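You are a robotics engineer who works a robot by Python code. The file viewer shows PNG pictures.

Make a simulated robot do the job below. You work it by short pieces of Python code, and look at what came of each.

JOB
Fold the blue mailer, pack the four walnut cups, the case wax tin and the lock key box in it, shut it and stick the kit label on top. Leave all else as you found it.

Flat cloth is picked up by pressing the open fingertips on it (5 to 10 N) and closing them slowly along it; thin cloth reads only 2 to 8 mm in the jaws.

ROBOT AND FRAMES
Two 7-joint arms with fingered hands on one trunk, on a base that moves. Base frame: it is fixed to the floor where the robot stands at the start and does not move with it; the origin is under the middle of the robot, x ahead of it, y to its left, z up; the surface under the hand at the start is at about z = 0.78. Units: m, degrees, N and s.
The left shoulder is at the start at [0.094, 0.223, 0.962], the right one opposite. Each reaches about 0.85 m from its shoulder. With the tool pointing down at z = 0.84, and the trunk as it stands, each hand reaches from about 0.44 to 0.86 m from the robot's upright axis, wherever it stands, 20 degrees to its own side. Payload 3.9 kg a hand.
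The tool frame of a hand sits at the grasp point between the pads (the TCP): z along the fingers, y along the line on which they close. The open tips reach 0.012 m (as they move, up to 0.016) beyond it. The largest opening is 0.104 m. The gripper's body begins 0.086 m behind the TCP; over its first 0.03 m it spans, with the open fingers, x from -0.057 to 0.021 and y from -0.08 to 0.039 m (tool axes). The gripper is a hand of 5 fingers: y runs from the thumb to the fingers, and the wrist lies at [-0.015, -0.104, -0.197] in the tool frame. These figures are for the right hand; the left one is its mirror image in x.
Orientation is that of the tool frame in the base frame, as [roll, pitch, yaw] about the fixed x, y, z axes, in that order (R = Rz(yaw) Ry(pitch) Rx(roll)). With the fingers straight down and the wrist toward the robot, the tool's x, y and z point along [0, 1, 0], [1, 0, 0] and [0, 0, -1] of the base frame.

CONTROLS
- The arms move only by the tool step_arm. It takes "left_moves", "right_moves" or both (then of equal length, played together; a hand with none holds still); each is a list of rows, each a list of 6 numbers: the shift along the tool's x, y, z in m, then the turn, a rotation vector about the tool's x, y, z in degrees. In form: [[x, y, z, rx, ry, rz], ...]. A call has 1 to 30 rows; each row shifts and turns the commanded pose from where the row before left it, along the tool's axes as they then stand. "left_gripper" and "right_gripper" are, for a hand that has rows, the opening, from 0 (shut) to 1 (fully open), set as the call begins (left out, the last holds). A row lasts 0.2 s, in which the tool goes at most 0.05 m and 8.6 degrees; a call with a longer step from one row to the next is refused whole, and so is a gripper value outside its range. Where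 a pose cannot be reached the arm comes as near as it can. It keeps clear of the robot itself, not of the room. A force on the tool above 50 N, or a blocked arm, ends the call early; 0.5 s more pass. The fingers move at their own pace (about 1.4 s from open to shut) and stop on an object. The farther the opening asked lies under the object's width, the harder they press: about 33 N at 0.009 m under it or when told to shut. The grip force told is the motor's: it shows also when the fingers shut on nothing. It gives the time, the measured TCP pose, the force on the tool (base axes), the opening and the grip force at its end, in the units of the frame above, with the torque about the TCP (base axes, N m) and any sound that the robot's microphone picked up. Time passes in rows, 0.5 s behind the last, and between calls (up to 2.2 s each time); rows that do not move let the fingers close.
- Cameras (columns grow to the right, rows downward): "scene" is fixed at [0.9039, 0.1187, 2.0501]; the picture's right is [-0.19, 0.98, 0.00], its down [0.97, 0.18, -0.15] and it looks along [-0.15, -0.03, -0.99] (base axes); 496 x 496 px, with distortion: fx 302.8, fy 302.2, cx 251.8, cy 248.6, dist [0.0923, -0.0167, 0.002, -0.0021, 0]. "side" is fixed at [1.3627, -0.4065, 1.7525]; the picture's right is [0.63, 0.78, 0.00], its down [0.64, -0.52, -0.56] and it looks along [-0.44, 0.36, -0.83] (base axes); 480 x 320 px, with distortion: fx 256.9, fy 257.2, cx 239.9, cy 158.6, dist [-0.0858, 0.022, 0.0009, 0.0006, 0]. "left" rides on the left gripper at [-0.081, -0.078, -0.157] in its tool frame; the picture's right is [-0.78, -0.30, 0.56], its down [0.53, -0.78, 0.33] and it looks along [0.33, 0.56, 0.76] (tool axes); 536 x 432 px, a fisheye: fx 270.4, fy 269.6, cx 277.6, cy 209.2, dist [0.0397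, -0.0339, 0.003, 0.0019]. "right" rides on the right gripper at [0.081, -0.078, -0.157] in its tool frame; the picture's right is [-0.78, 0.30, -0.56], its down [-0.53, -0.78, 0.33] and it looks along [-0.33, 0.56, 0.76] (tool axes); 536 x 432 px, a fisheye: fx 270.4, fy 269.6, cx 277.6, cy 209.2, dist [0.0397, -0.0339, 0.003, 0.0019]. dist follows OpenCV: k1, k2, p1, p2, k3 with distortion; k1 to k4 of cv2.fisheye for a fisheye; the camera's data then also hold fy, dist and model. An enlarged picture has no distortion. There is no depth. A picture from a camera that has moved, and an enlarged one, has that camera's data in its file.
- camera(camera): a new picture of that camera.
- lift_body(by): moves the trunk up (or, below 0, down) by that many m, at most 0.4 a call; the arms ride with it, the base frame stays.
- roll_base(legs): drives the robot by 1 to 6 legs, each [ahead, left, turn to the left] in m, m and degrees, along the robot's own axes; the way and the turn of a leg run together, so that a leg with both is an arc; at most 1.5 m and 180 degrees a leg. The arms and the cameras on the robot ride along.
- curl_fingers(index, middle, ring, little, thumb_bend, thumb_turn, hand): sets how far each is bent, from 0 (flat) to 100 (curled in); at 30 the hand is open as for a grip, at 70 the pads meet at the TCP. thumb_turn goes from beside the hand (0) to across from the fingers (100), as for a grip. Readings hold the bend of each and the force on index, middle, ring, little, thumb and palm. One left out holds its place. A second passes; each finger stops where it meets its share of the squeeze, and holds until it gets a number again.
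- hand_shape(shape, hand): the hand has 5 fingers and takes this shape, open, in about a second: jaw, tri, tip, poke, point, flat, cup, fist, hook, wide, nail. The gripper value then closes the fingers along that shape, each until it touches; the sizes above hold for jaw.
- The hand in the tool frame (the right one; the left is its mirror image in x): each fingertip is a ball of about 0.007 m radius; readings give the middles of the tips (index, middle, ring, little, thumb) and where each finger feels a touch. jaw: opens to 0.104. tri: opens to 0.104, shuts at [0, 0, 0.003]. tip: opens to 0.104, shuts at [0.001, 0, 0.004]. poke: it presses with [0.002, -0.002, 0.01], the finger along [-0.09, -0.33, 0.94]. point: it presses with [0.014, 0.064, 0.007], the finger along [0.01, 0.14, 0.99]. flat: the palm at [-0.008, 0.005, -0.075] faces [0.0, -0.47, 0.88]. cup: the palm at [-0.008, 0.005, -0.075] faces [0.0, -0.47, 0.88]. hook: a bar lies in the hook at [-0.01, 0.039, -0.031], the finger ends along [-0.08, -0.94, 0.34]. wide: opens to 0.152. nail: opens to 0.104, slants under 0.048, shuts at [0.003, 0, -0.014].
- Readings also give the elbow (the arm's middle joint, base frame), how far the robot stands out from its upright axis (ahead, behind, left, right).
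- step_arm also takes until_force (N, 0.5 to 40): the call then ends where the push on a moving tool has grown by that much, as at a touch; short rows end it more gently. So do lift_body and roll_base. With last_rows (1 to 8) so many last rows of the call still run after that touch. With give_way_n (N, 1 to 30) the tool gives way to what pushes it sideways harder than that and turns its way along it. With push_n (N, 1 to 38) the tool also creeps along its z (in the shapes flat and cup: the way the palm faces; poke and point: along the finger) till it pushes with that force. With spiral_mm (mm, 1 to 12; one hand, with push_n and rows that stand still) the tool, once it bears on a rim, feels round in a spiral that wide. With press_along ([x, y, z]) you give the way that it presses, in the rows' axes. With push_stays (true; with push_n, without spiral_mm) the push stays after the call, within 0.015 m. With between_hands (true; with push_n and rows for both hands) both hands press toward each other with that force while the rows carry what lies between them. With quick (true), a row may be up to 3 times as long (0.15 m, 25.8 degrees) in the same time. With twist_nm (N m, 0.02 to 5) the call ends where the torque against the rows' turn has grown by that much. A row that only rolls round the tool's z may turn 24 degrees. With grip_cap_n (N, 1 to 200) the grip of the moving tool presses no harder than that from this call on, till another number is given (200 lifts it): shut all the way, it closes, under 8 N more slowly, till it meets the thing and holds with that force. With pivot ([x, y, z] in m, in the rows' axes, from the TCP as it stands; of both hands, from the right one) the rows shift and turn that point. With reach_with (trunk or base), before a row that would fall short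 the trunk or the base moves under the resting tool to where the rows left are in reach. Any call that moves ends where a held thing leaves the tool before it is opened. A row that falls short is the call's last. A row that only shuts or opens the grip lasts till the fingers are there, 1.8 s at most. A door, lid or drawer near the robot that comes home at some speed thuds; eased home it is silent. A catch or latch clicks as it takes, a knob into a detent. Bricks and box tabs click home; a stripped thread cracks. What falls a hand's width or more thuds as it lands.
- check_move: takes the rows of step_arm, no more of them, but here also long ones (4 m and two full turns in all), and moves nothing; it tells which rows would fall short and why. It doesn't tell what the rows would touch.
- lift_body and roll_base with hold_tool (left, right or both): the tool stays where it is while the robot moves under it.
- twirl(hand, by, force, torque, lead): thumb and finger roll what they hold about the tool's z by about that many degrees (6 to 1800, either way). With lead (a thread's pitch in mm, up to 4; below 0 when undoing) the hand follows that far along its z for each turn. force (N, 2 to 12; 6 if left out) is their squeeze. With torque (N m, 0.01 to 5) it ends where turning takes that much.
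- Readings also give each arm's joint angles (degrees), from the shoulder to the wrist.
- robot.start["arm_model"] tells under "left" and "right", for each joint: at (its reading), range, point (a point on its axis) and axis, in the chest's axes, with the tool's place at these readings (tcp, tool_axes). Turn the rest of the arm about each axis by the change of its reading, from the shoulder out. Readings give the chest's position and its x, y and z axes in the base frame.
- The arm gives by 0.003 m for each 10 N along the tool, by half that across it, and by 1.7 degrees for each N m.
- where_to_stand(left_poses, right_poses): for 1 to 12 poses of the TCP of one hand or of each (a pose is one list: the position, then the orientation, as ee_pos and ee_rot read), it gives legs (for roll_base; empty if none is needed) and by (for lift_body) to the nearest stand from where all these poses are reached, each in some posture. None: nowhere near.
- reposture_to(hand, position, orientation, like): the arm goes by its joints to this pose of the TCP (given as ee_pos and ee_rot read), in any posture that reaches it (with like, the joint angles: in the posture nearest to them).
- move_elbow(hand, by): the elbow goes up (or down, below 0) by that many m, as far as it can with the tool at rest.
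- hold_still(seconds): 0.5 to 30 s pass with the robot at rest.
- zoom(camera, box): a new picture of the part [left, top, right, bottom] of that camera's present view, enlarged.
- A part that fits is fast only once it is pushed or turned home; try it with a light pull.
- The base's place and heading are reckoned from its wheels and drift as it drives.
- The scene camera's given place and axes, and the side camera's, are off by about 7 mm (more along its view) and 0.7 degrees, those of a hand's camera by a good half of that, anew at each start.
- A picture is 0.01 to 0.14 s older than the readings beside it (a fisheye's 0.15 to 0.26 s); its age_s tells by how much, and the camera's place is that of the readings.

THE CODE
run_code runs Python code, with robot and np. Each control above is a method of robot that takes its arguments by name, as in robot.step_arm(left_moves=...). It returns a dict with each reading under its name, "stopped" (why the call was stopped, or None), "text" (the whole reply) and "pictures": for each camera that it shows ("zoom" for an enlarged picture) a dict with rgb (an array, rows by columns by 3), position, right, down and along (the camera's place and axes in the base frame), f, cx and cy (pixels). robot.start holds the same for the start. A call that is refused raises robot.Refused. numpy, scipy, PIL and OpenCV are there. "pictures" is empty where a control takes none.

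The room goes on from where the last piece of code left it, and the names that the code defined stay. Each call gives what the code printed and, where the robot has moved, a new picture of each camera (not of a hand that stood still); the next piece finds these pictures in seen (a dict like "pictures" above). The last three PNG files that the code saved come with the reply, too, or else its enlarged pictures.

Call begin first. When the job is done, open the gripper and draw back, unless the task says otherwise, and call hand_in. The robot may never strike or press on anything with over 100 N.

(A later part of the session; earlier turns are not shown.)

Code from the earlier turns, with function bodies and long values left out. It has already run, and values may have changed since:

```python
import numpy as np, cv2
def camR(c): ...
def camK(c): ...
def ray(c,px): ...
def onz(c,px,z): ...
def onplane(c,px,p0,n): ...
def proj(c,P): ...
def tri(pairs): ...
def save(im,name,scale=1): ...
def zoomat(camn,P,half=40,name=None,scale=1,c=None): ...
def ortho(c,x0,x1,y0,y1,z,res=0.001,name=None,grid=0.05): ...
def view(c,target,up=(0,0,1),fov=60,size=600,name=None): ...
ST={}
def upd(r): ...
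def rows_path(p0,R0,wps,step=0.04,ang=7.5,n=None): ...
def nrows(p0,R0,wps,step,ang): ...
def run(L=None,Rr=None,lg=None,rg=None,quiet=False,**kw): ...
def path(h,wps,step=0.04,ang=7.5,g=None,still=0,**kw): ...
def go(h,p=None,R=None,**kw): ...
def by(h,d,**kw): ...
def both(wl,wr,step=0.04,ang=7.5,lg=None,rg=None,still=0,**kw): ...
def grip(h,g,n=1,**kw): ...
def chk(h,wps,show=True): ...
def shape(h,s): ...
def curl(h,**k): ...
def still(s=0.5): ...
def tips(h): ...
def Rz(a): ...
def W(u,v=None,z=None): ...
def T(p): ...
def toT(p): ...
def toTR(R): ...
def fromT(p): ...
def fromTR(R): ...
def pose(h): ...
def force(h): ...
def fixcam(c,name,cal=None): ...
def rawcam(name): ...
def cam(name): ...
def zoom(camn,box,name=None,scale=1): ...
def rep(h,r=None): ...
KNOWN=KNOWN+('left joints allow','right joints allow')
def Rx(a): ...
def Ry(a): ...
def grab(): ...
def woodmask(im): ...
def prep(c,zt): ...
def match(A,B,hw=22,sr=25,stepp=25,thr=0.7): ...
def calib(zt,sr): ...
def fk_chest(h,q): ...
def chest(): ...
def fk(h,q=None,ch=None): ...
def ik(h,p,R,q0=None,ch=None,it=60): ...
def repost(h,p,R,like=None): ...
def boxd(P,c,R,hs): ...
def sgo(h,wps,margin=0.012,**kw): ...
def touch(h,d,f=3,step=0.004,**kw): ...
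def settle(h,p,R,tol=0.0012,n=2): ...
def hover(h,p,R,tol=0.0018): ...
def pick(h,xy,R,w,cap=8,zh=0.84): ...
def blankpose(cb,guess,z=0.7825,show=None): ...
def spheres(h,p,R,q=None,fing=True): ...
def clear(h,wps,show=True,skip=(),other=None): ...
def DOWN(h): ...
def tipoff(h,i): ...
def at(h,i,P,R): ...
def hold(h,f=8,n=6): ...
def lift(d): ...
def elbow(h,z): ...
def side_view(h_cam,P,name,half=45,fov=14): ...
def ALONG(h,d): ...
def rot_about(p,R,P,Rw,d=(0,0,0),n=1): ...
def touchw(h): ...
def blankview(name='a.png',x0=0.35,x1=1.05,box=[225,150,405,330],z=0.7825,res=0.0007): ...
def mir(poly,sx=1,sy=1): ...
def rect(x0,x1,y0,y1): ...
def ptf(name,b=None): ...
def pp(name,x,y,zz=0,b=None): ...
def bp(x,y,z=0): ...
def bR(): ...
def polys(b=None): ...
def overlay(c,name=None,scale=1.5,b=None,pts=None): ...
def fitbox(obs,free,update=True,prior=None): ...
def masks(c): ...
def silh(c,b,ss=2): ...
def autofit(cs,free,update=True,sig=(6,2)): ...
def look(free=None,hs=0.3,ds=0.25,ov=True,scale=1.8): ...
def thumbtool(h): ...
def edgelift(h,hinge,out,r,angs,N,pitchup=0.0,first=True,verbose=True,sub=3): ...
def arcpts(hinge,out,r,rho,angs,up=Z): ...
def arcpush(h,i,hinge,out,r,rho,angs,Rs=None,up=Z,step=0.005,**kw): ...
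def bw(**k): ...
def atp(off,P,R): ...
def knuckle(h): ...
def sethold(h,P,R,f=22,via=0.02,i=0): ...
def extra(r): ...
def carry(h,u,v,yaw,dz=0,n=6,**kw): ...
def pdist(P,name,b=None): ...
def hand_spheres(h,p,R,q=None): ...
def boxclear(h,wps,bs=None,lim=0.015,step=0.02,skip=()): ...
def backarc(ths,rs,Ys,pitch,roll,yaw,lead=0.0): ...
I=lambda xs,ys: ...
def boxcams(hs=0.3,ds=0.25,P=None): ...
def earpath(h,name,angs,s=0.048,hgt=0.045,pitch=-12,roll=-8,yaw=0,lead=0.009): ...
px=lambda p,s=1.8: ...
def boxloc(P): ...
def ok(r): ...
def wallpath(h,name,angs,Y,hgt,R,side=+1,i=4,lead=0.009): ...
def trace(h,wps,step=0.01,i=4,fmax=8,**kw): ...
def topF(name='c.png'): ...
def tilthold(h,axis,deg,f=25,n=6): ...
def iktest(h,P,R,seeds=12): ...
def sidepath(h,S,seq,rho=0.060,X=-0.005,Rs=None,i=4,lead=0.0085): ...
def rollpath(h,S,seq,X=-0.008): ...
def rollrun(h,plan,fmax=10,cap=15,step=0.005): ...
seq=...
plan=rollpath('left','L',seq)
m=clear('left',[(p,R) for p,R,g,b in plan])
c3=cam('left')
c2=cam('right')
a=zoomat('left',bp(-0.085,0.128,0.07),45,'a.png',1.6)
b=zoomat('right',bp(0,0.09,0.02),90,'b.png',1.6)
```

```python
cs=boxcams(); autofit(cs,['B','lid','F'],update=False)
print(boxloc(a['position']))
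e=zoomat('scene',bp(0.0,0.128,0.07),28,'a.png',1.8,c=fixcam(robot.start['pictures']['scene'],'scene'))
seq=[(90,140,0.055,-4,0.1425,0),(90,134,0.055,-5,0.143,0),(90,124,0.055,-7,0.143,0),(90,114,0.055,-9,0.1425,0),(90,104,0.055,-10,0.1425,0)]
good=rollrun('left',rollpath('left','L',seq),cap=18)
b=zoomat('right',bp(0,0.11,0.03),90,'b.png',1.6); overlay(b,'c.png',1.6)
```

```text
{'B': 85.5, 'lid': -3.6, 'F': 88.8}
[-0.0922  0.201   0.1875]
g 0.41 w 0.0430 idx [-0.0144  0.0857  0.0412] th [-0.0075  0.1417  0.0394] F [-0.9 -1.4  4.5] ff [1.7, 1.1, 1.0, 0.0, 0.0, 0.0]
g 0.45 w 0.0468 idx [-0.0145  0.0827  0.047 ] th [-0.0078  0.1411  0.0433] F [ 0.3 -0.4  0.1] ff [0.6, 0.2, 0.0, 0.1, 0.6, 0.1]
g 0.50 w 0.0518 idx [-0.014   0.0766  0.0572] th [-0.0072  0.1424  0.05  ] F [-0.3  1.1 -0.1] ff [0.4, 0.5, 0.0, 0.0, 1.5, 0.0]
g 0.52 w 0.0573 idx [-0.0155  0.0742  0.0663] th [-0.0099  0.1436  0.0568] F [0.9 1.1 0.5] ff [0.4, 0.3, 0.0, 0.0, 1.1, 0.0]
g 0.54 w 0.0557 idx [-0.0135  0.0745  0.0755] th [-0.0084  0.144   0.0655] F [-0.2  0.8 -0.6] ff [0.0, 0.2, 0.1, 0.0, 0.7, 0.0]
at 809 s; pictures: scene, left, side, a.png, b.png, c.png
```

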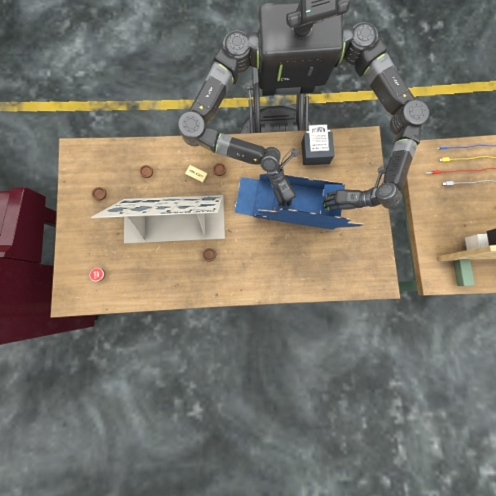

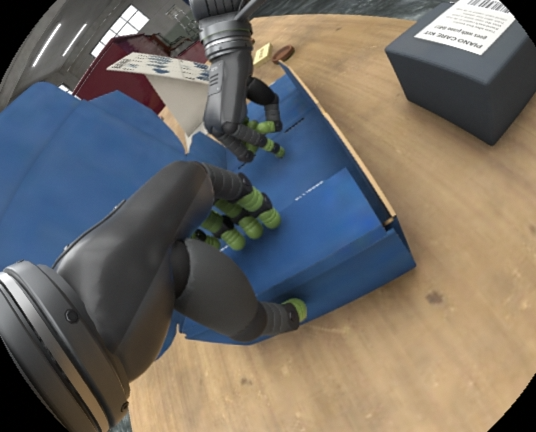

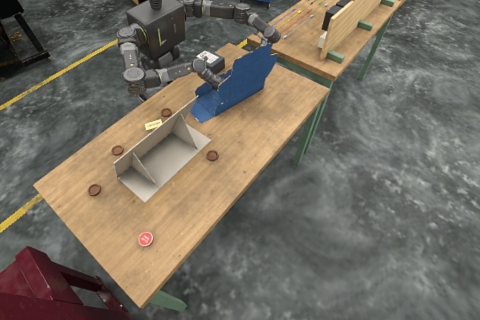

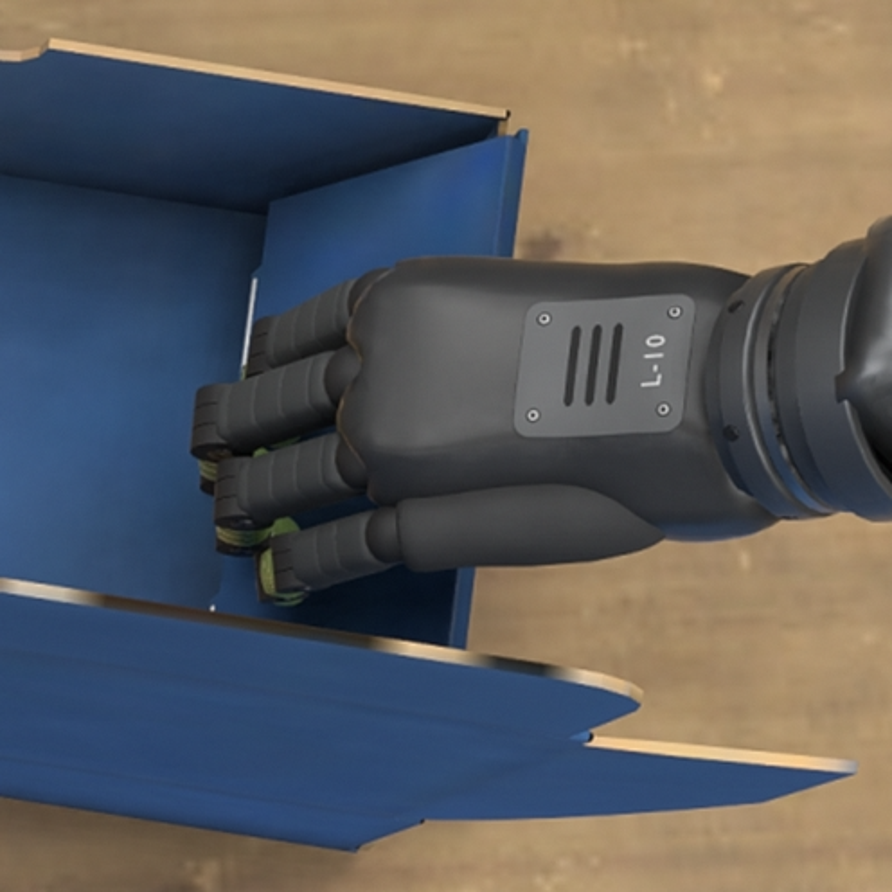

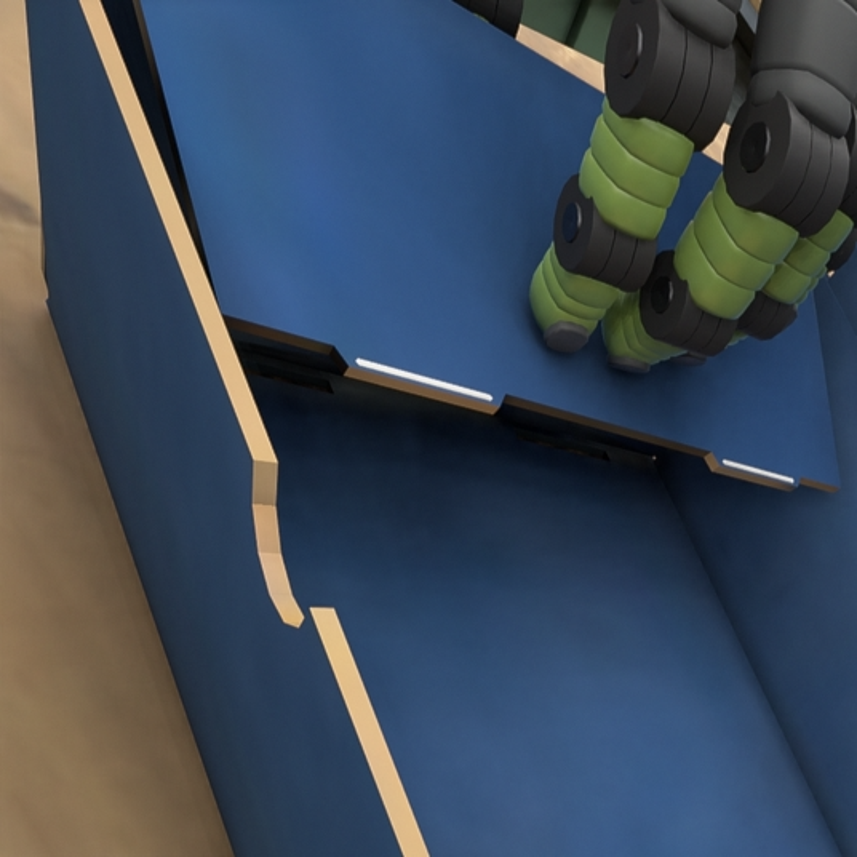

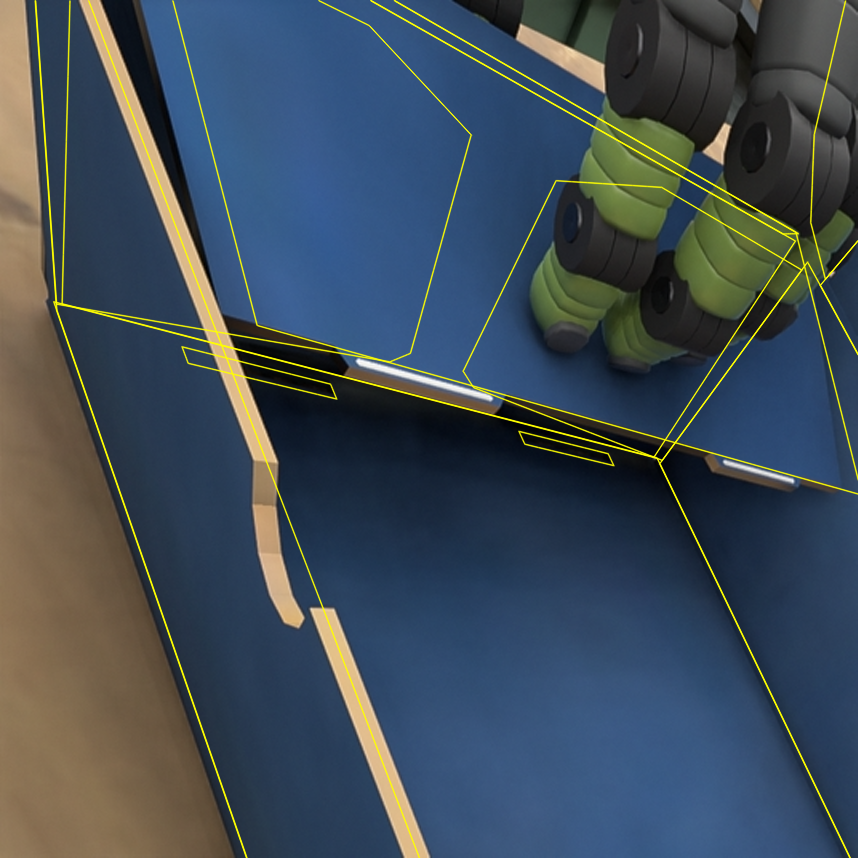

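```python
a2=zoomat('left',bp(-0.08,0.128,0.078),45,'a.png',1.6)
e=zoomat('scene',bp(-0.06,0.128,0.08),14,'b.png',1.8,c=fixcam(robot.start['pictures']['scene'],'scene'))
im=b['rgb'].astype(float); im=(np.clip(im/70,0,1)**0.7*255).astype(np.uint8); save(im[150:340,100:460],'c.png',3)
print(boxloc(a2['position']))
```

```text
[-0.0933  0.2087  0.2102]
at 809 s; pictures: a.png, b.png, c.png
```

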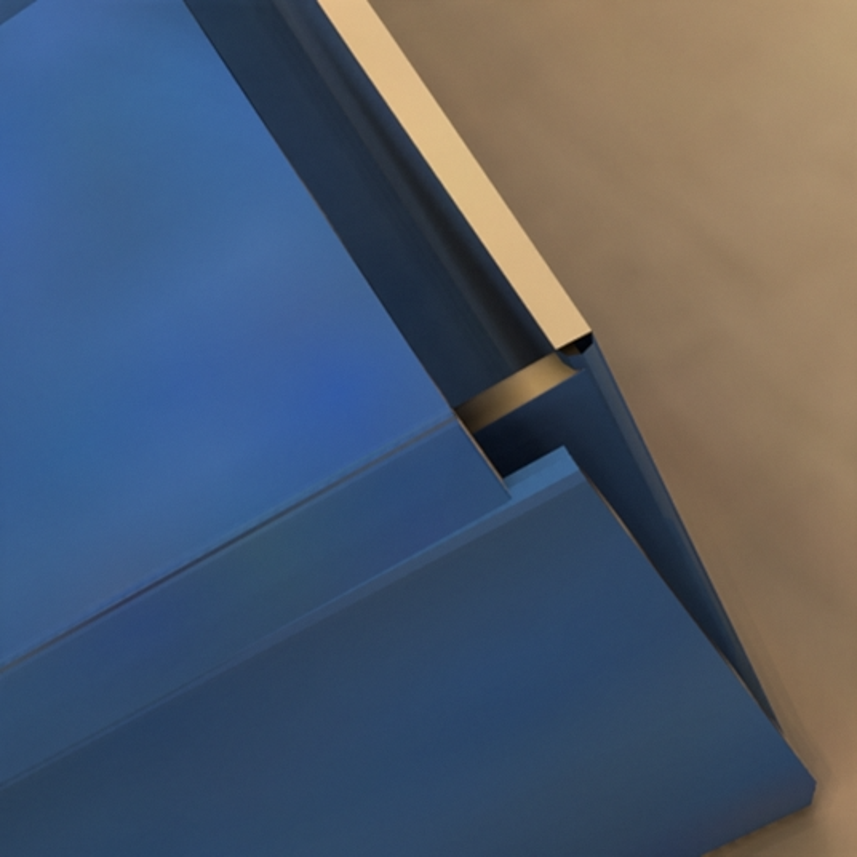

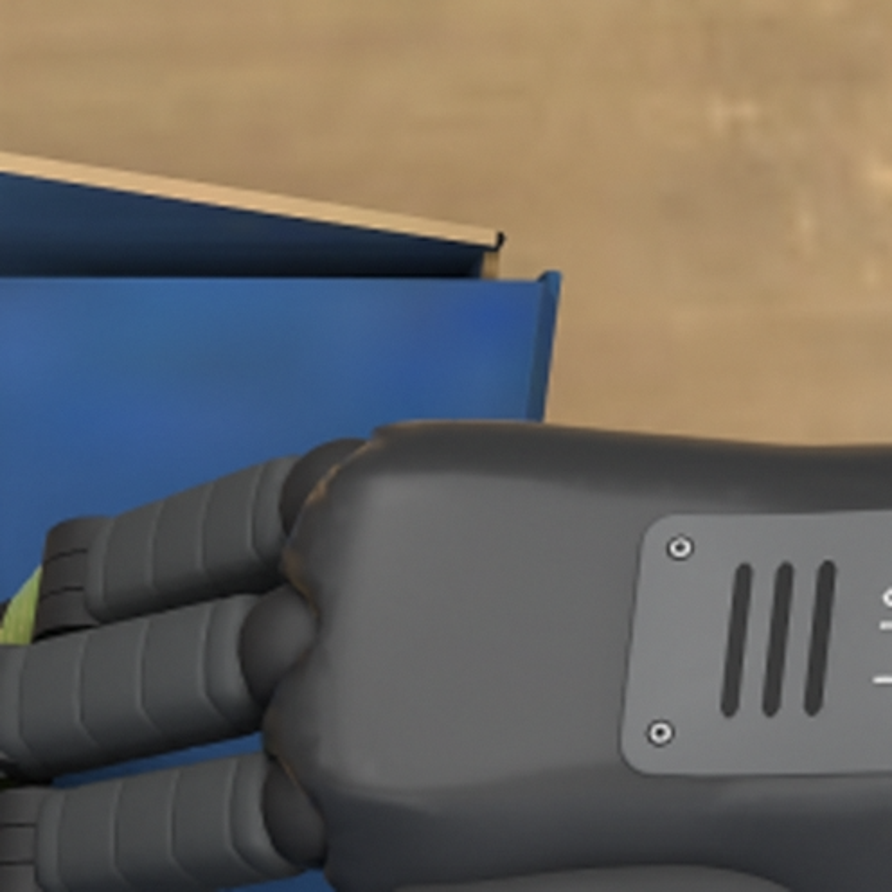

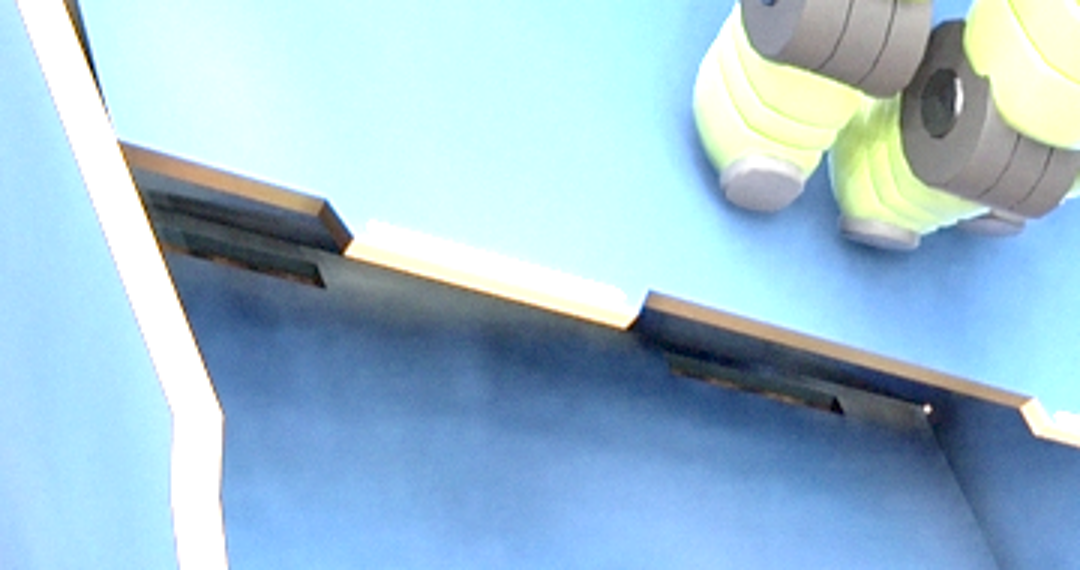

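```python
def T2(pa,pe): 
    p,r=tri([(a2,px(pa,1.6)),(e,px(pe,1.8))]); return boxloc(p).round(4),r
print('outer top inner corner',T2((564,446),(544,272)))
print('outer top outer corner',T2((581,472),(561,272)))
print('wall top inner',T2((555,349),(496,247)))
print('wall top outer',T2((592,331),(499,232)))
print('crease2 outer corner',T2((455,418),(540,281)))
print('crease1 outer corner',T2((511,498),(558,285)))
print('ear top inner at hinge',T2((552,352),(485,251)),'outer',T2((578,373),(499,252)))
```

```text
outer top inner corner (array([-0.0878,  0.136 ,  0.0789]), [0.0005, 0.0005])
outer top outer corner (array([-0.0879,  0.1383,  0.0793]), [0.0004, 0.0004])
wall top inner (array([-0.0905,  0.1293,  0.0782]), [0.0004, 0.0004])
wall top outer (array([-0.0929,  0.1295,  0.0781]), [0.0005, 0.0005])
crease2 outer corner (array([-0.0837,  0.1341,  0.0849]), [0.0004, 0.0004])
crease1 outer corner (array([-0.0844,  0.138 ,  0.081 ]), [0.0004, 0.0004])
ear top inner at hinge (array([-0.0903,  0.1283,  0.0766]), [0.0003, 0.0003]) outer (array([-0.0908,  0.1303,  0.0761]), [0.0005, 0.0005])
at 809 s; pictures: none, as the robot has not moved
```

```python
seq=[(90,114,0.055,-9,0.1395,0),(90,124,0.055,-7,0.139,0),(90,132,0.055,-5,0.1385,0),(90,138,0.055,-4,0.1385,0),(90,143,0.055,-4,0.1385,0),(90,148,0.055,-3,0.1385,0),(90,153,0.055,-3,0.1385,0)]
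good=rollrun('left',rollpath('left','L',seq),cap=22,fmax=12)
still(1.0); print(force('left')@bR(),ST['left_finger forces'],[None if t is None else boxloc(t).round(4) for t in touchw('left')])
a2=zoomat('left',bp(-0.08,0.128,0.078),45,'a.png',1.6)
e=zoomat('scene',bp(-0.06,0.128,0.08),14,'b.png',1.8,c=fixcam(robot.start['pictures']['scene'],'scene'))
b=zoomat('right',bp(0,0.09,0.02),90,'c.png',1.6)
```

```text
g 0.50 w 0.0449 idx [-0.0152  0.0813  0.0687] th [-0.0088  0.1374  0.0606] F [-0.7  5.   3.8] ff [0.5, 0.0, 0.0, 0.1, 4.5, 0.0]
g 0.46 w 0.0480 idx [-0.013   0.0772  0.0547] th [-0.0069  0.1396  0.0485] F [-0.6 -0.2  2.1] ff [0.7, 0.3, 0.0, 0.0, 0.9, 0.0]
g 0.42 w 0.0428 idx [-0.0155  0.0837  0.0505] th [-0.0096  0.1385  0.0447] F [1.3 4.  0. ] ff [1.1, 0.1, 0.2, 0.0, 5.0, 0.0]
g 0.38 w 0.0399 idx [-0.013   0.0848  0.0458] th [-0.0073  0.1372  0.0436] F [-1.4  2.1  2.6] ff [0.7, 0.1, 0.4, 0.0, 2.9, 0.1]
g 0.35 w 0.0344 idx [-0.013   0.0907  0.0417] th [-0.008   0.1378  0.0397] F [-0.4  2.3  3.4] ff [0.8, 0.0, 0.6, 0.0, 3.1, 0.0]
g 0.32 w 0.0326 idx [-0.0137  0.0941  0.0386] th [-0.008   0.1376  0.0371] F [0.5 1.5 3.3] ff [0.9, 0.1, 0.7, 0.1, 3.0, 0.0]
g 0.28 w 0.0281 idx [-0.014   0.0984  0.0346] th [-0.0088  0.1388  0.0347] F [0.4 3.6 6.4] ff [2.1, 0.4, 1.3, 0.0, 6.3, 0.1]
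[1.9148 1.074  2.7   ] [0.1, 0.0, 1.4, 0.0, 1.6, 0.1] [None, None, array([0.0184, 0.1034, 0.0342]), None, array([-0.0081,  0.1331,  0.0329])]
at 817 s; pictures: scene, left, side, a.png, b.png, c.png
```

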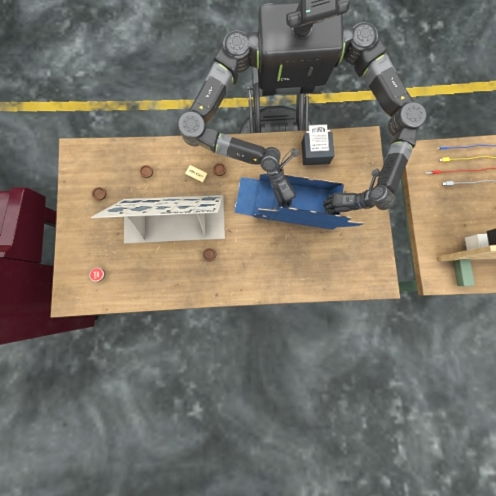

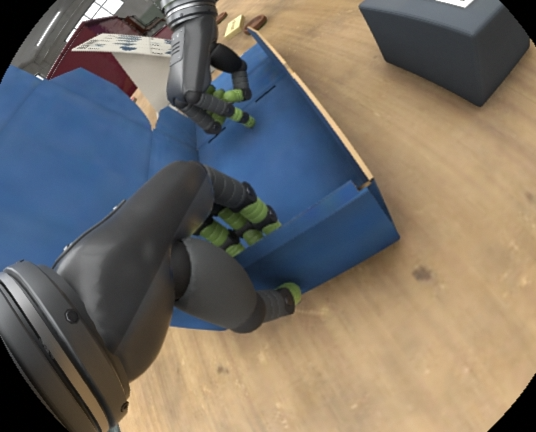

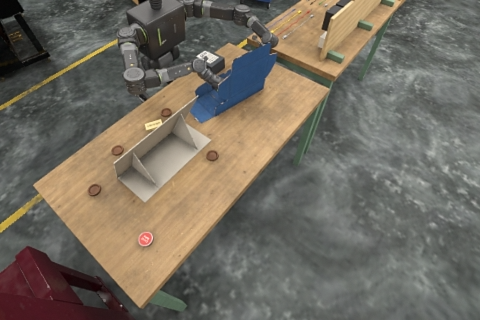

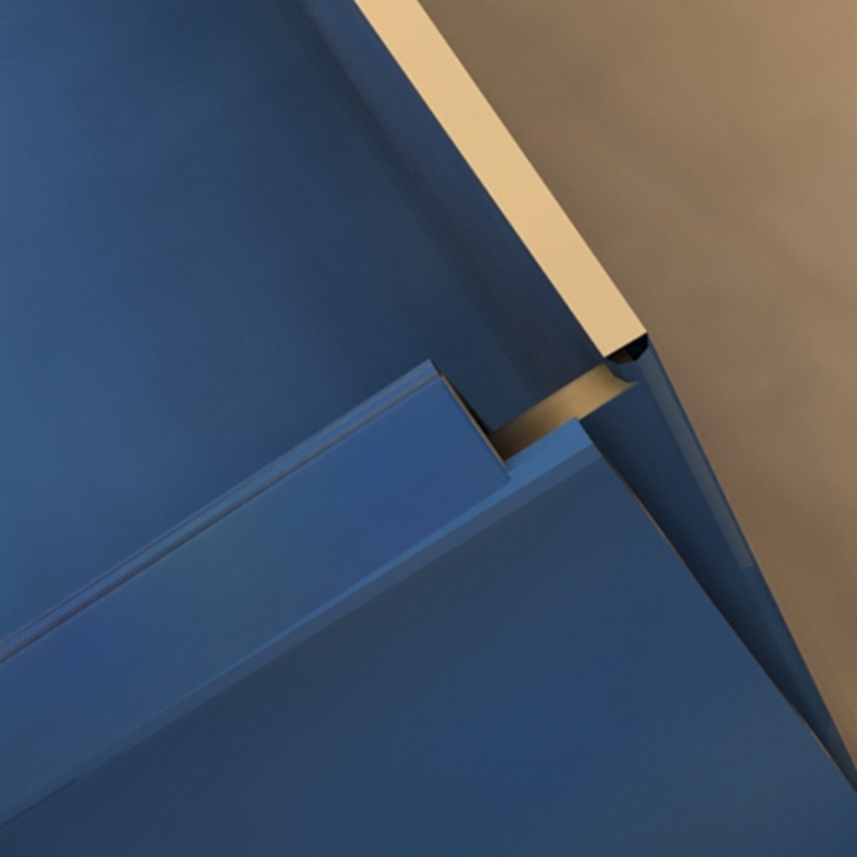

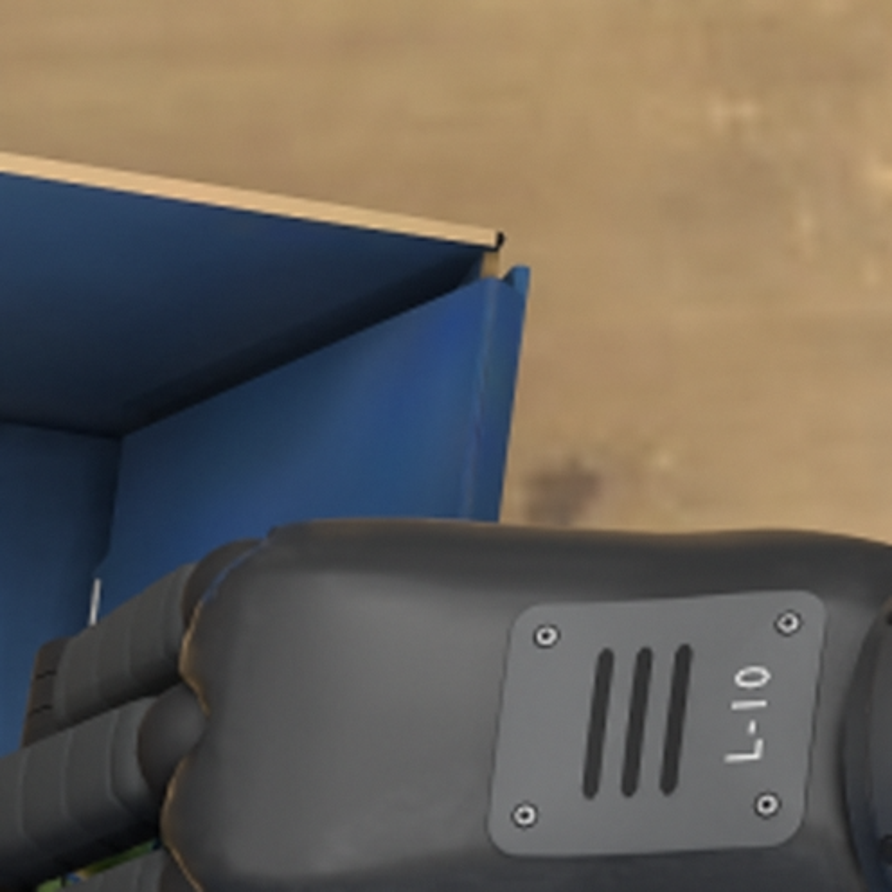

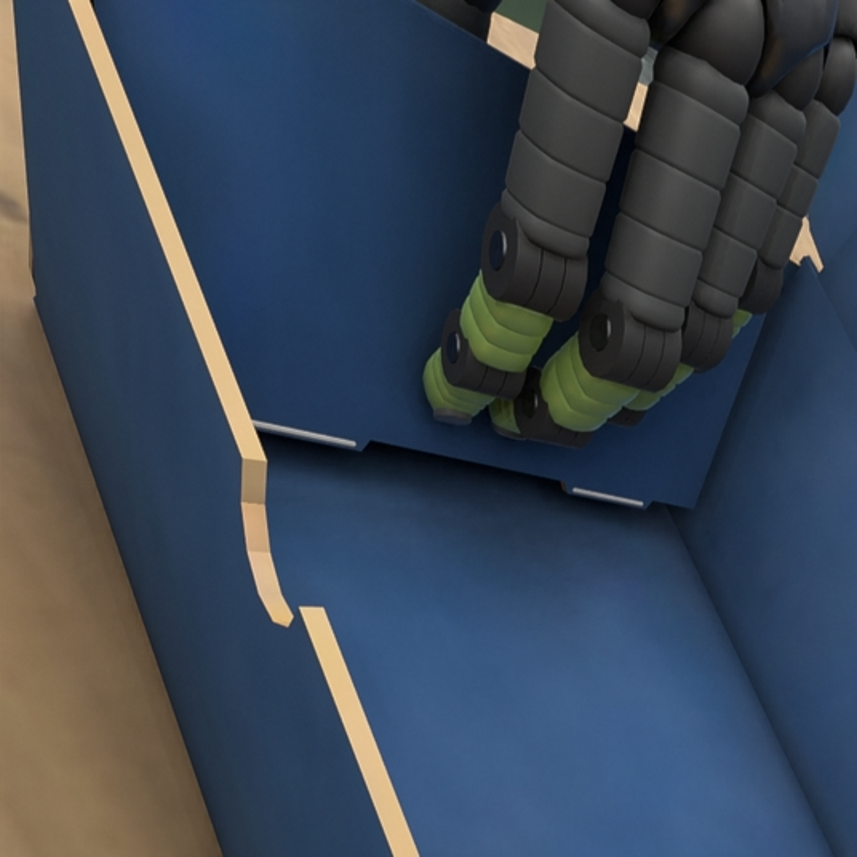

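```python
seq=[(90,159,0.055,-2,0.1385,0),(90,165,0.055,-2,0.1385,0),(90,170,0.055,-1,0.1385,0),(90,175,0.055,0,0.139,0),(90,180,0.055,0,0.139,0)]
good=rollrun('left',rollpath('left','L',seq),cap=22,fmax=14)
still(1.0); print(force('left')@bR(),ST['left_finger forces'],[None if t is None else boxloc(t).round(4) for t in touchw('left')])
a2=zoomat('left',bp(-0.08,0.128,0.078),45,'a.png',1.6)
b=zoomat('right',bp(0,0.11,0.02),90,'c.png',1.6)
```

```text
g 0.24 w 0.0230 idx [-0.013   0.1092  0.0292] th [-0.0072  0.1395  0.0308] F [1.1 5.9 0. ] ff [3.9, 1.1, 0.8, 0.0, 11.8, 0.1]
g 0.19 w 0.0223 idx [-0.0146  0.1068  0.0328] th [-0.008   0.1378  0.0314] F [0.7 8.5 2.1] ff [2.6, 0.2, 0.3, 0.0, 10.8, 0.0]
g 0.14 w 0.0171 idx [-0.0147  0.1144  0.0299] th [-0.0085  0.139   0.0301] F [0.  9.1 7.7] ff [1.7, 0.1, 0.2, 0.0, 11.8, 0.0]
g 0.10 w 0.0120 idx [-0.0128  0.1175  0.0277] th [-0.0077  0.1367  0.0285] F [-2.1 12.5 10.4] ff [4.5, 1.0, 0.2, 0.0, 18.6, 0.0]
HALT
[-0.2393 11.8044  6.1   ] [2.4, 0.1, 0.6, 0.0, 15.1, 0.0] [array([-0.0147,  0.1231,  0.0252]), None, array([0.0194, 0.1232, 0.0263]), None, array([-0.0084,  0.133 ,  0.0251])]
at 822 s; pictures: scene, left, side, a.png, c.png
```

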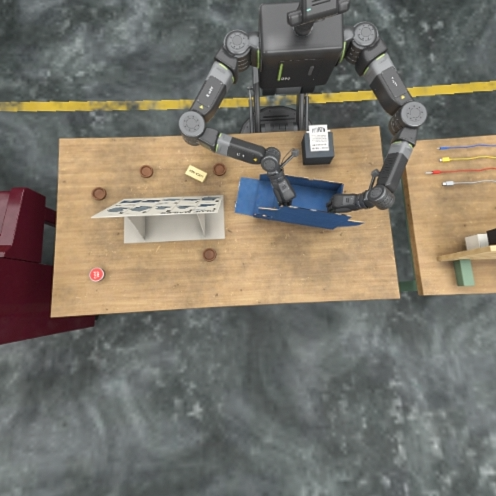

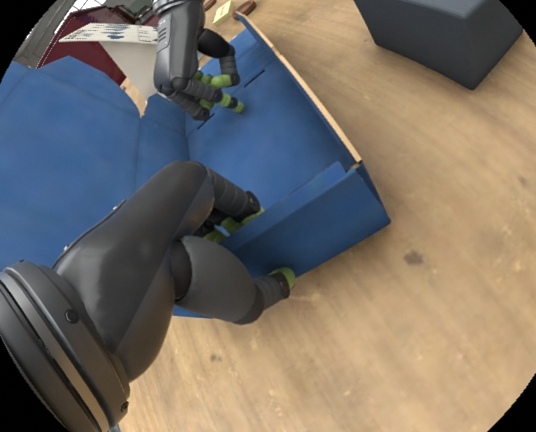

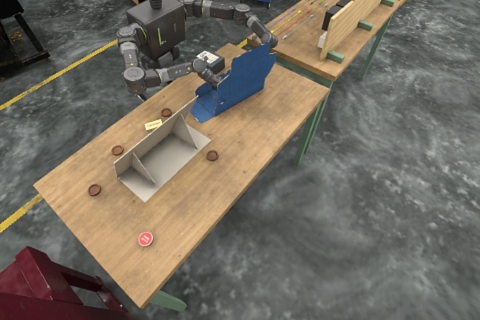

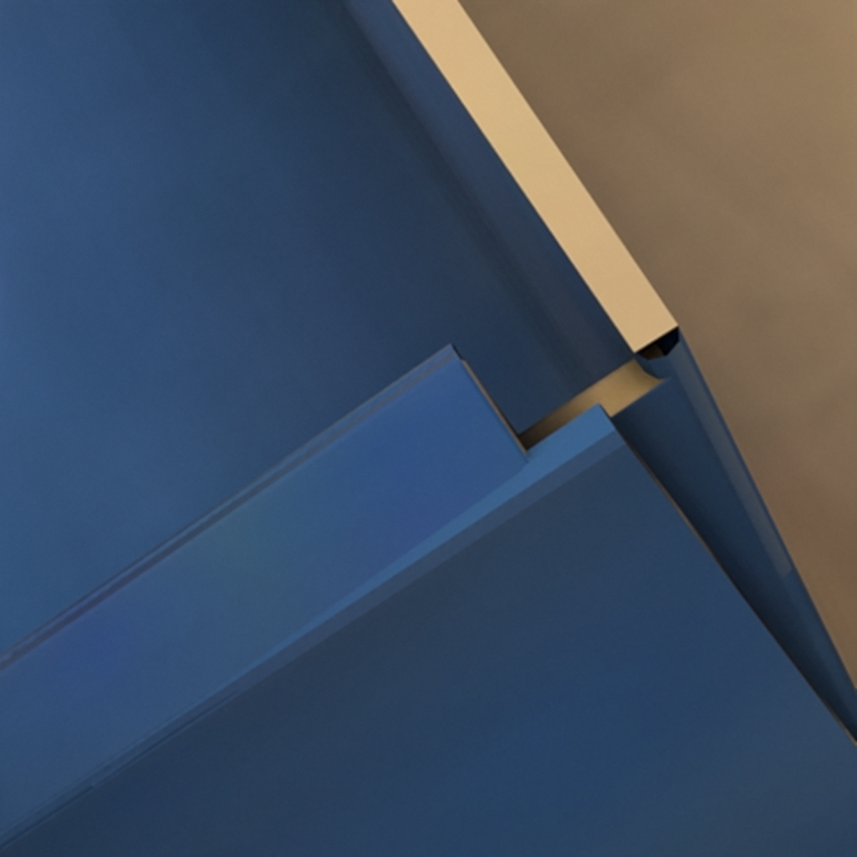

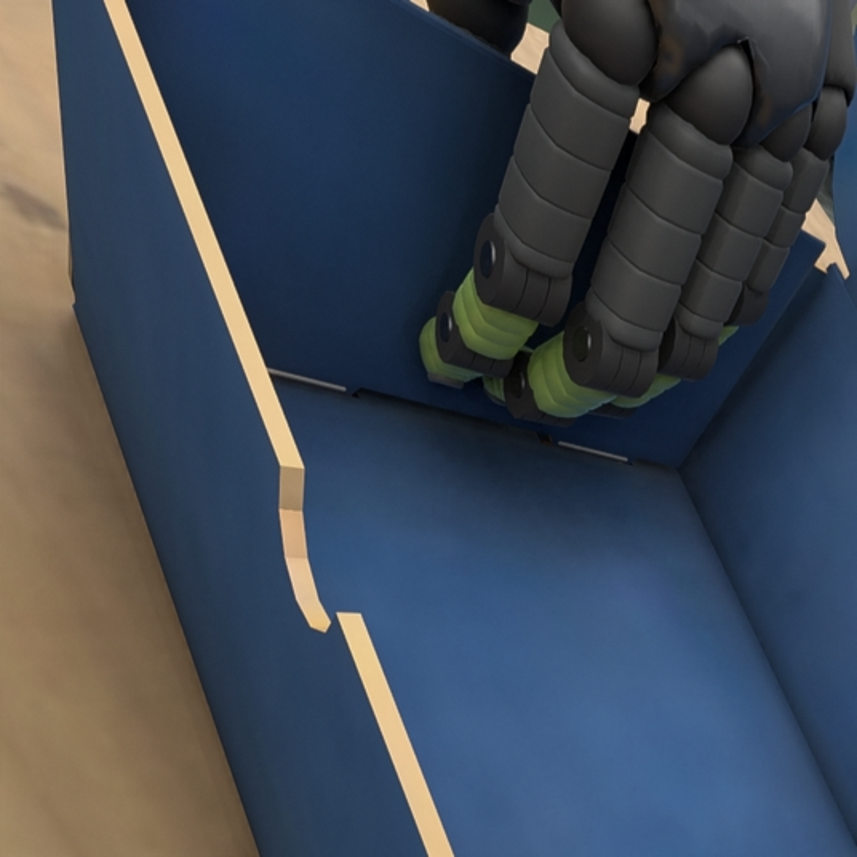

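```python
p,R=pose('left')
r=path('left',[(p+bR()@[0,0.0025,0.001],R)],step=0.001,still=2,grip_cap_n=20); print(force('left')@bR())
r=grip('left',0.02,n=4,grip_cap_n=20); print(force('left')@bR(),[None if t is None else boxloc(t).round(4) for t in touchw('left')]); print(r['text'][-400:])
b=zoomat('right',bp(0,0.12,0.02),70,'c.png',1.6)
```

```text
L p=[0.546  0.2902 0.8097] z=[ 0.  0. -1.] y=[-0.21 -0.98 -0.  ] F=[1.2 7.3 4.4] w=0.0120 g=8.7 ff=[1.0, 0.3, 1.7, 0.0, 10.1, 0.0] q=[ 96  30 -86  57 122 -80 -79]
[-0.3992  7.4061  4.4   ]
L p=[0.5463 0.2904 0.8096] z=[ 0.  0. -1.] y=[-0.21 -0.98 -0.  ] F=[2.4 7.9 5.2] w=0.0091 g=20.2 ff=[6.5, 2.4, 2.1, 0.1, 19.5, 0.0] q=[ 96  30 -86  57 122 -80 -79]
[0.6116 8.1924 5.2   ] [array([-0.0154,  0.1246,  0.0248]), array([0.0033, 0.1244, 0.0262]), array([0.0191, 0.1251, 0.0277]), None, array([-0.0084,  0.1332,  0.0265])]
94.0, 107.2, 52.9, -55.4, 52.4]
right_elbow: [0.3419, -0.1973, 1.0148]
left joints allow a turn about the tool's z of: [40.0, -240.0]
trunk travel left (down, up): [-0.164, 0.227]
robot x, y, heading: [-0.0816, 0.1214, 13.3]
stands out: [0.685, 0.428, 0.438, 0.466]
chest position: [-0.0585, 0.1251, 1.0456]
chest axes: [[0.9569, 0.2264, -0.1819], [-0.2305, 0.9731, -0.001], [0.1768, 0.0429, 0.9833]]
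at 824 s; pictures: scene, left, side, c.png
```

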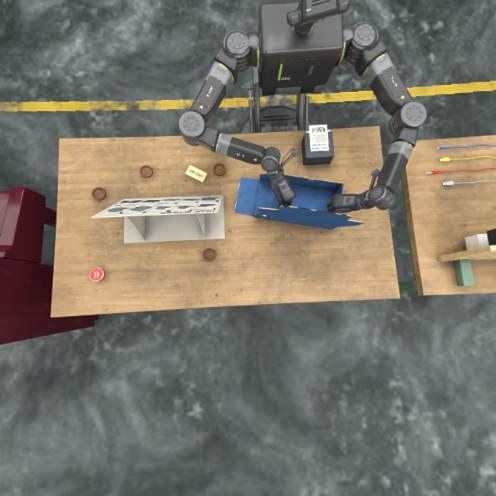

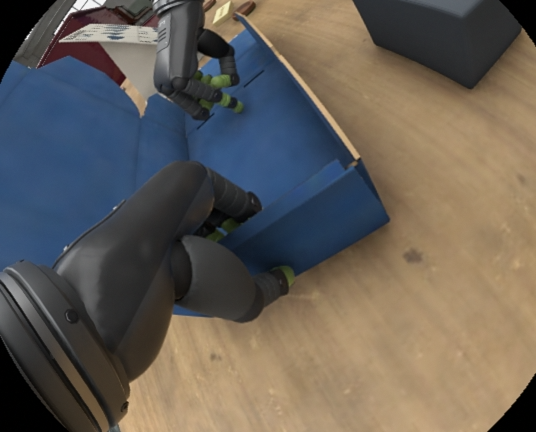

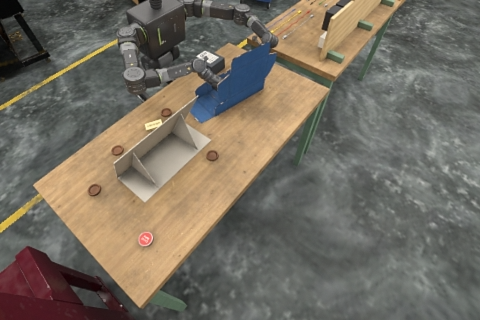

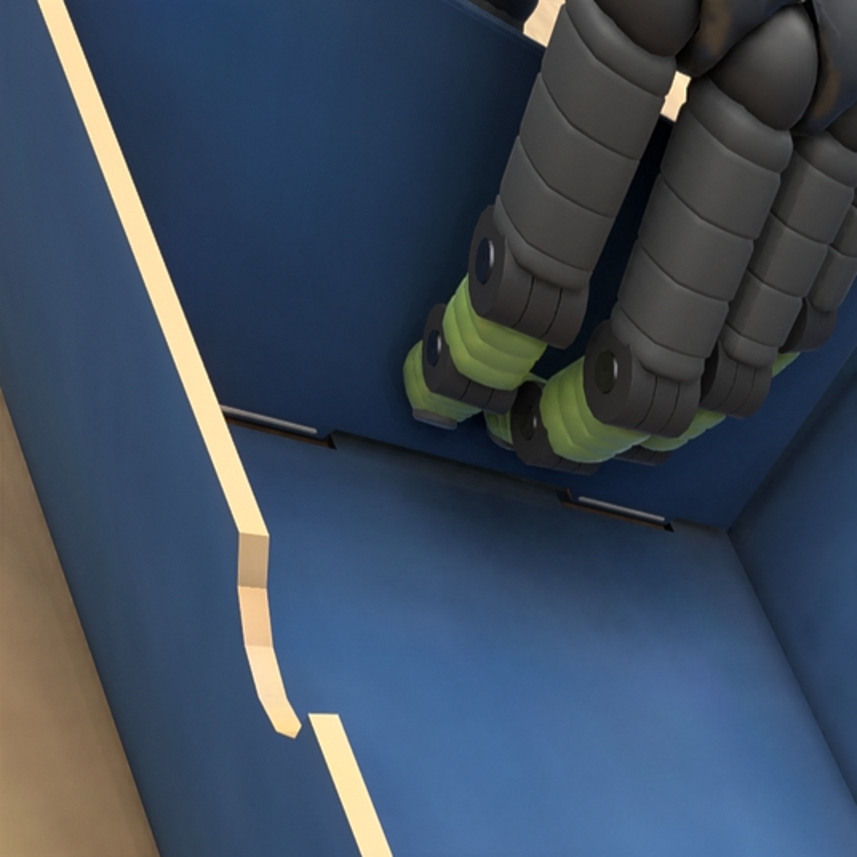

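```python
print(r['text']); print([k for k in ST]); print(KNOWN)
r=grip('left',0.22,n=3,grip_cap_n=20)
b2=zoomat('right',bp(0,0.12,0.02),70,'c.png',1.6)
```

```text
t: 824.0
left_ee_pos: [0.4648, 0.4083, 0.8096]
left_ee_rot: [-179.9, -0.2, 0.9]
left_wrist_force: [0.5, 8.2, 5.2]
left_mean force: [-0.46, 8.0, 4.25]
left_torque: [0.02, -0.03, -0.03]
left_grip_width: 0.0091
left_finger_force: 20.2
left_shape: jaw
left_bend: [70.0, 70.0, 70.0, 70.0, 66.0, 100.0]
left_finger forces: [6.5, 2.4, 2.1, 0.1, 19.5, 0.0]
left_fingertips: [[-0.0075, 0.0081, 0.0024], [0.01, 0.0093, 0.0023], [0.0266, 0.0084, -0.0006], [0.0431, 0.01, -0.0122], [-0.0001, -0.0111, 0.0021]]
left_touch: [[-0.0075, 0.0028, 0.0033], [0.0111, 0.003, 0.0019], [0.027, 0.0024, 0.0005], -, [-0.0005, -0.0058, 0.0016]]
left_joint angles: [95.6, 30.2, -86.4, 57.1, 121.9, -80.3, -79.4]
left_elbow: [0.1799, 0.5617, 1.0154]
right_ee_pos: [0.4645, 0.1957, 0.7933]
right_ee_rot: [176.1, -0.3, 133.1]
right_wrist_force: [-2.8, -4.5, 23.8]
right_mean force: [-3.06, -3.69, 23.85]
right_still pressing with: 24
right_torque: [0.12, 0.03, 0.02]
right_grip_width: 0.0
right_finger_force: 0.0
right_shape: poke
right_bend: [71.0, 93.0, 95.0, 96.0, 100.0, 100.0]
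right_finger forces: [23.9, 0.0, 0.0, 0.0, 0.1, 0.0]
right_fingertips: [[0.003, -0.0012, 0.0031], [-0.0091, -0.0035, -0.0473], [-0.0236, -0.0071, -0.0552], [-0.0372, -0.0079, -0.0624], [0.0066, -0.0031, -0.0403]]
right_touch: [[0.0045, 0.0025, 0.0099], -, -, -, -]
right_joint angles: [95.5, 36.7, -94.0, 107.2, 52.9, -55.4, 52.4]
right_elbow: [0.3419, -0.1973, 1.0148]
left joints allow a turn about the tool's z of: [40.0, -240.0]
trunk travel left (down, up): [-0.164, 0.227]
robot x, y, heading: [-0.0816, 0.1214, 13.3]
stands out: [0.685, 0.428, 0.438, 0.466]
chest position: [-0.0585, 0.1251, 1.0456]
chest axes: [[0.9569, 0.2264, -0.1819], [-0.2305, 0.9731, -0.001], [0.1768, 0.0429, 0.9833]]
['stopped', 't', 'left_ee_pos', 'left_ee_rot', 'left_wrist_force', 'left_torque', 'left_grip_width', 'left_finger_force', 'left_shape', 'left_bend', 'left_finger forces', 'left_fingertips', 'left_joint angles', 'left_elbow', 'right_ee_pos', 'right_ee_rot', 'right_wrist_force', 'right_torque', 'right_grip_width', 'right_finger_force', 'right_shape', 'right_bend', 'right_finger forces', 'right_fingertips', 'right_joint angles', 'right_elbow', 'trunk travel left (down, up)', 'robot x, y, heading', 'stands out', 'chest position', 'chest axes', 'arm_model', "right joints allow a turn about the tool's z of", "left joints allow a turn about the tool's z of", 'left_mean force', 'right_mean force', 'right hand out of reach, approached as far as the arm can', 'left hand out of reach, approached as far as the arm can', 'right_touch', 'stopped in row 10 (right hand)', 'stopped in row 9 (right hand)', 'left_touch', 'stopped in row 9 (left hand)', 'stopped in row 12 (left hand)', 'left_still pressing with', 'stopped in row 12 (right hand)', 'stopped in row 8 (right hand)', 'stopped in row 13 (right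 hand)', 'stopped in row 7 (right hand)', 'stopped in row 6 (right hand)', 'stopped in row 17 (right hand)', 'stopped in row 16 (right hand)', 'stopped in row 8 (left hand)', 'stopped in row 11 (left hand)', 'stopped in row 13 (left hand)', 'stopped in row 19 (right hand)', 'stopped in row 4 (right hand)', 'right_still pressing with', 'stopped in row 7 (left hand)']
('t:', 'left_', 'right_', 'trunk travel', 'robot x', 'stands out', 'chest ', 'at ', 'left joints allow', 'right joints allow')
L p=[0.5462 0.2903 0.8098] z=[ 0.01 -0.   -1.  ] y=[-0.22 -0.98  0.  ] F=[-0.6 -1.   1.7] w=0.0220 g=0.0 ff=[0.3, 1.0, 0.0, 0.1, 0.1, 0.1] q=[ 96  30 -86  57 122 -80 -80]
at 827 s; pictures: scene, left, side, c.png
```

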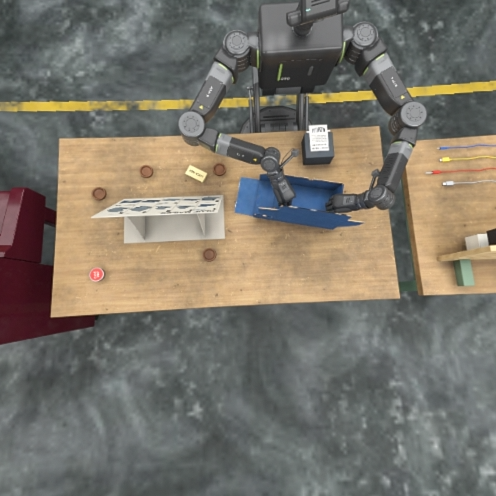

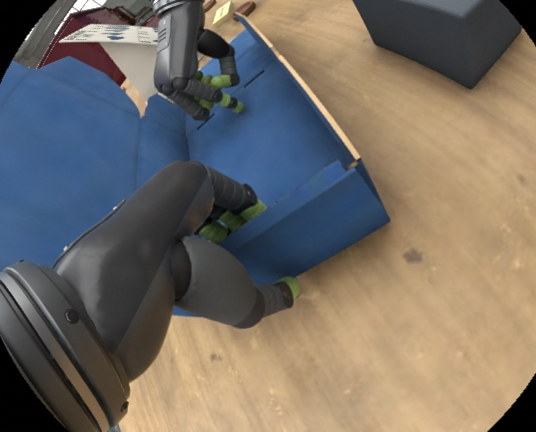

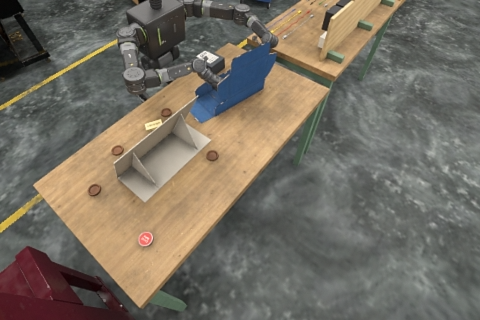

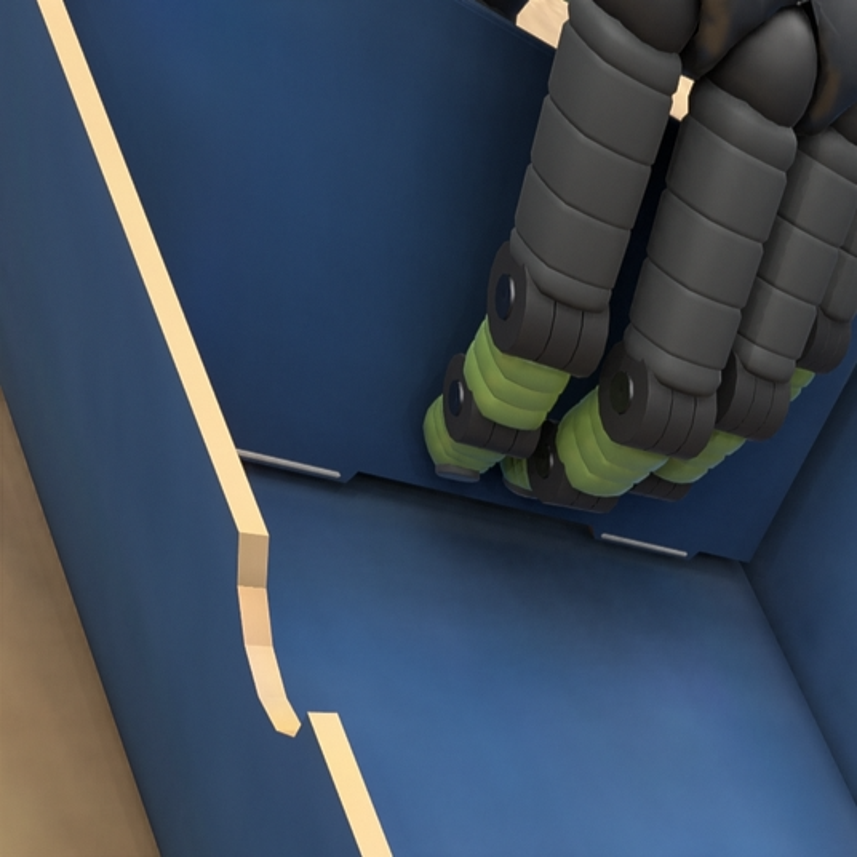

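```python
p,R=pose('left')
path('left',[(p+bR()@[0,0.001,0.006],R)],step=0.002,still=1,quiet=True)
r=grip('left',0.12,n=2,grip_cap_n=25,quiet=True)
r=grip('left',0.02,n=4,grip_cap_n=25); print(force('left')@bR())
for k in range(4):
    r=by('left',[0,0,-0.0025],step=0.00125,still=2,quiet=True); F=force('left')@bR(); print(F.round(1),ST['left_finger forces'],boxloc(tips('left')[0]))
    if F[2]>22: break
b2=zoomat('right',bp(0,0.12,0.02),70,'c.png',1.6)
a2=zoomat('left',bp(-0.08,0.128,0.078),45,'a.png',1.6)
```

```text
L p=[0.547  0.2916 0.8114] z=[ 0.  0. -1.] y=[-0.21 -0.98 -0.01] F=[1.7 7.4 0.3] w=0.0105 g=25.0 ff=[8.4, 3.5, 1.7, 0.3, 21.4, 0.1] q=[ 96  30 -86  57 122 -81 -79]
[0.0035 7.6007 0.3   ]
[2.6 8.2 2.4] [8.3, 3.7, 2.2, 0.3, 22.6, 0.1] [-0.0127  0.119   0.0275]
[1.8 9.3 6.1] [8.3, 4.0, 2.6, 0.1, 23.6, 0.1] [-0.013   0.1184  0.0286]
[ 2.4  8.2 11.1] [8.8, 4.0, 2.1, 0.3, 23.4, 0.1] [-0.0136  0.1187  0.0265]
[-0.4  7.4 13.1] [8.8, 5.1, 2.6, 0.0, 24.8, 0.0] [-0.0136  0.1198  0.0264]
at 834 s; pictures: scene, left, side, c.png, a.png
```

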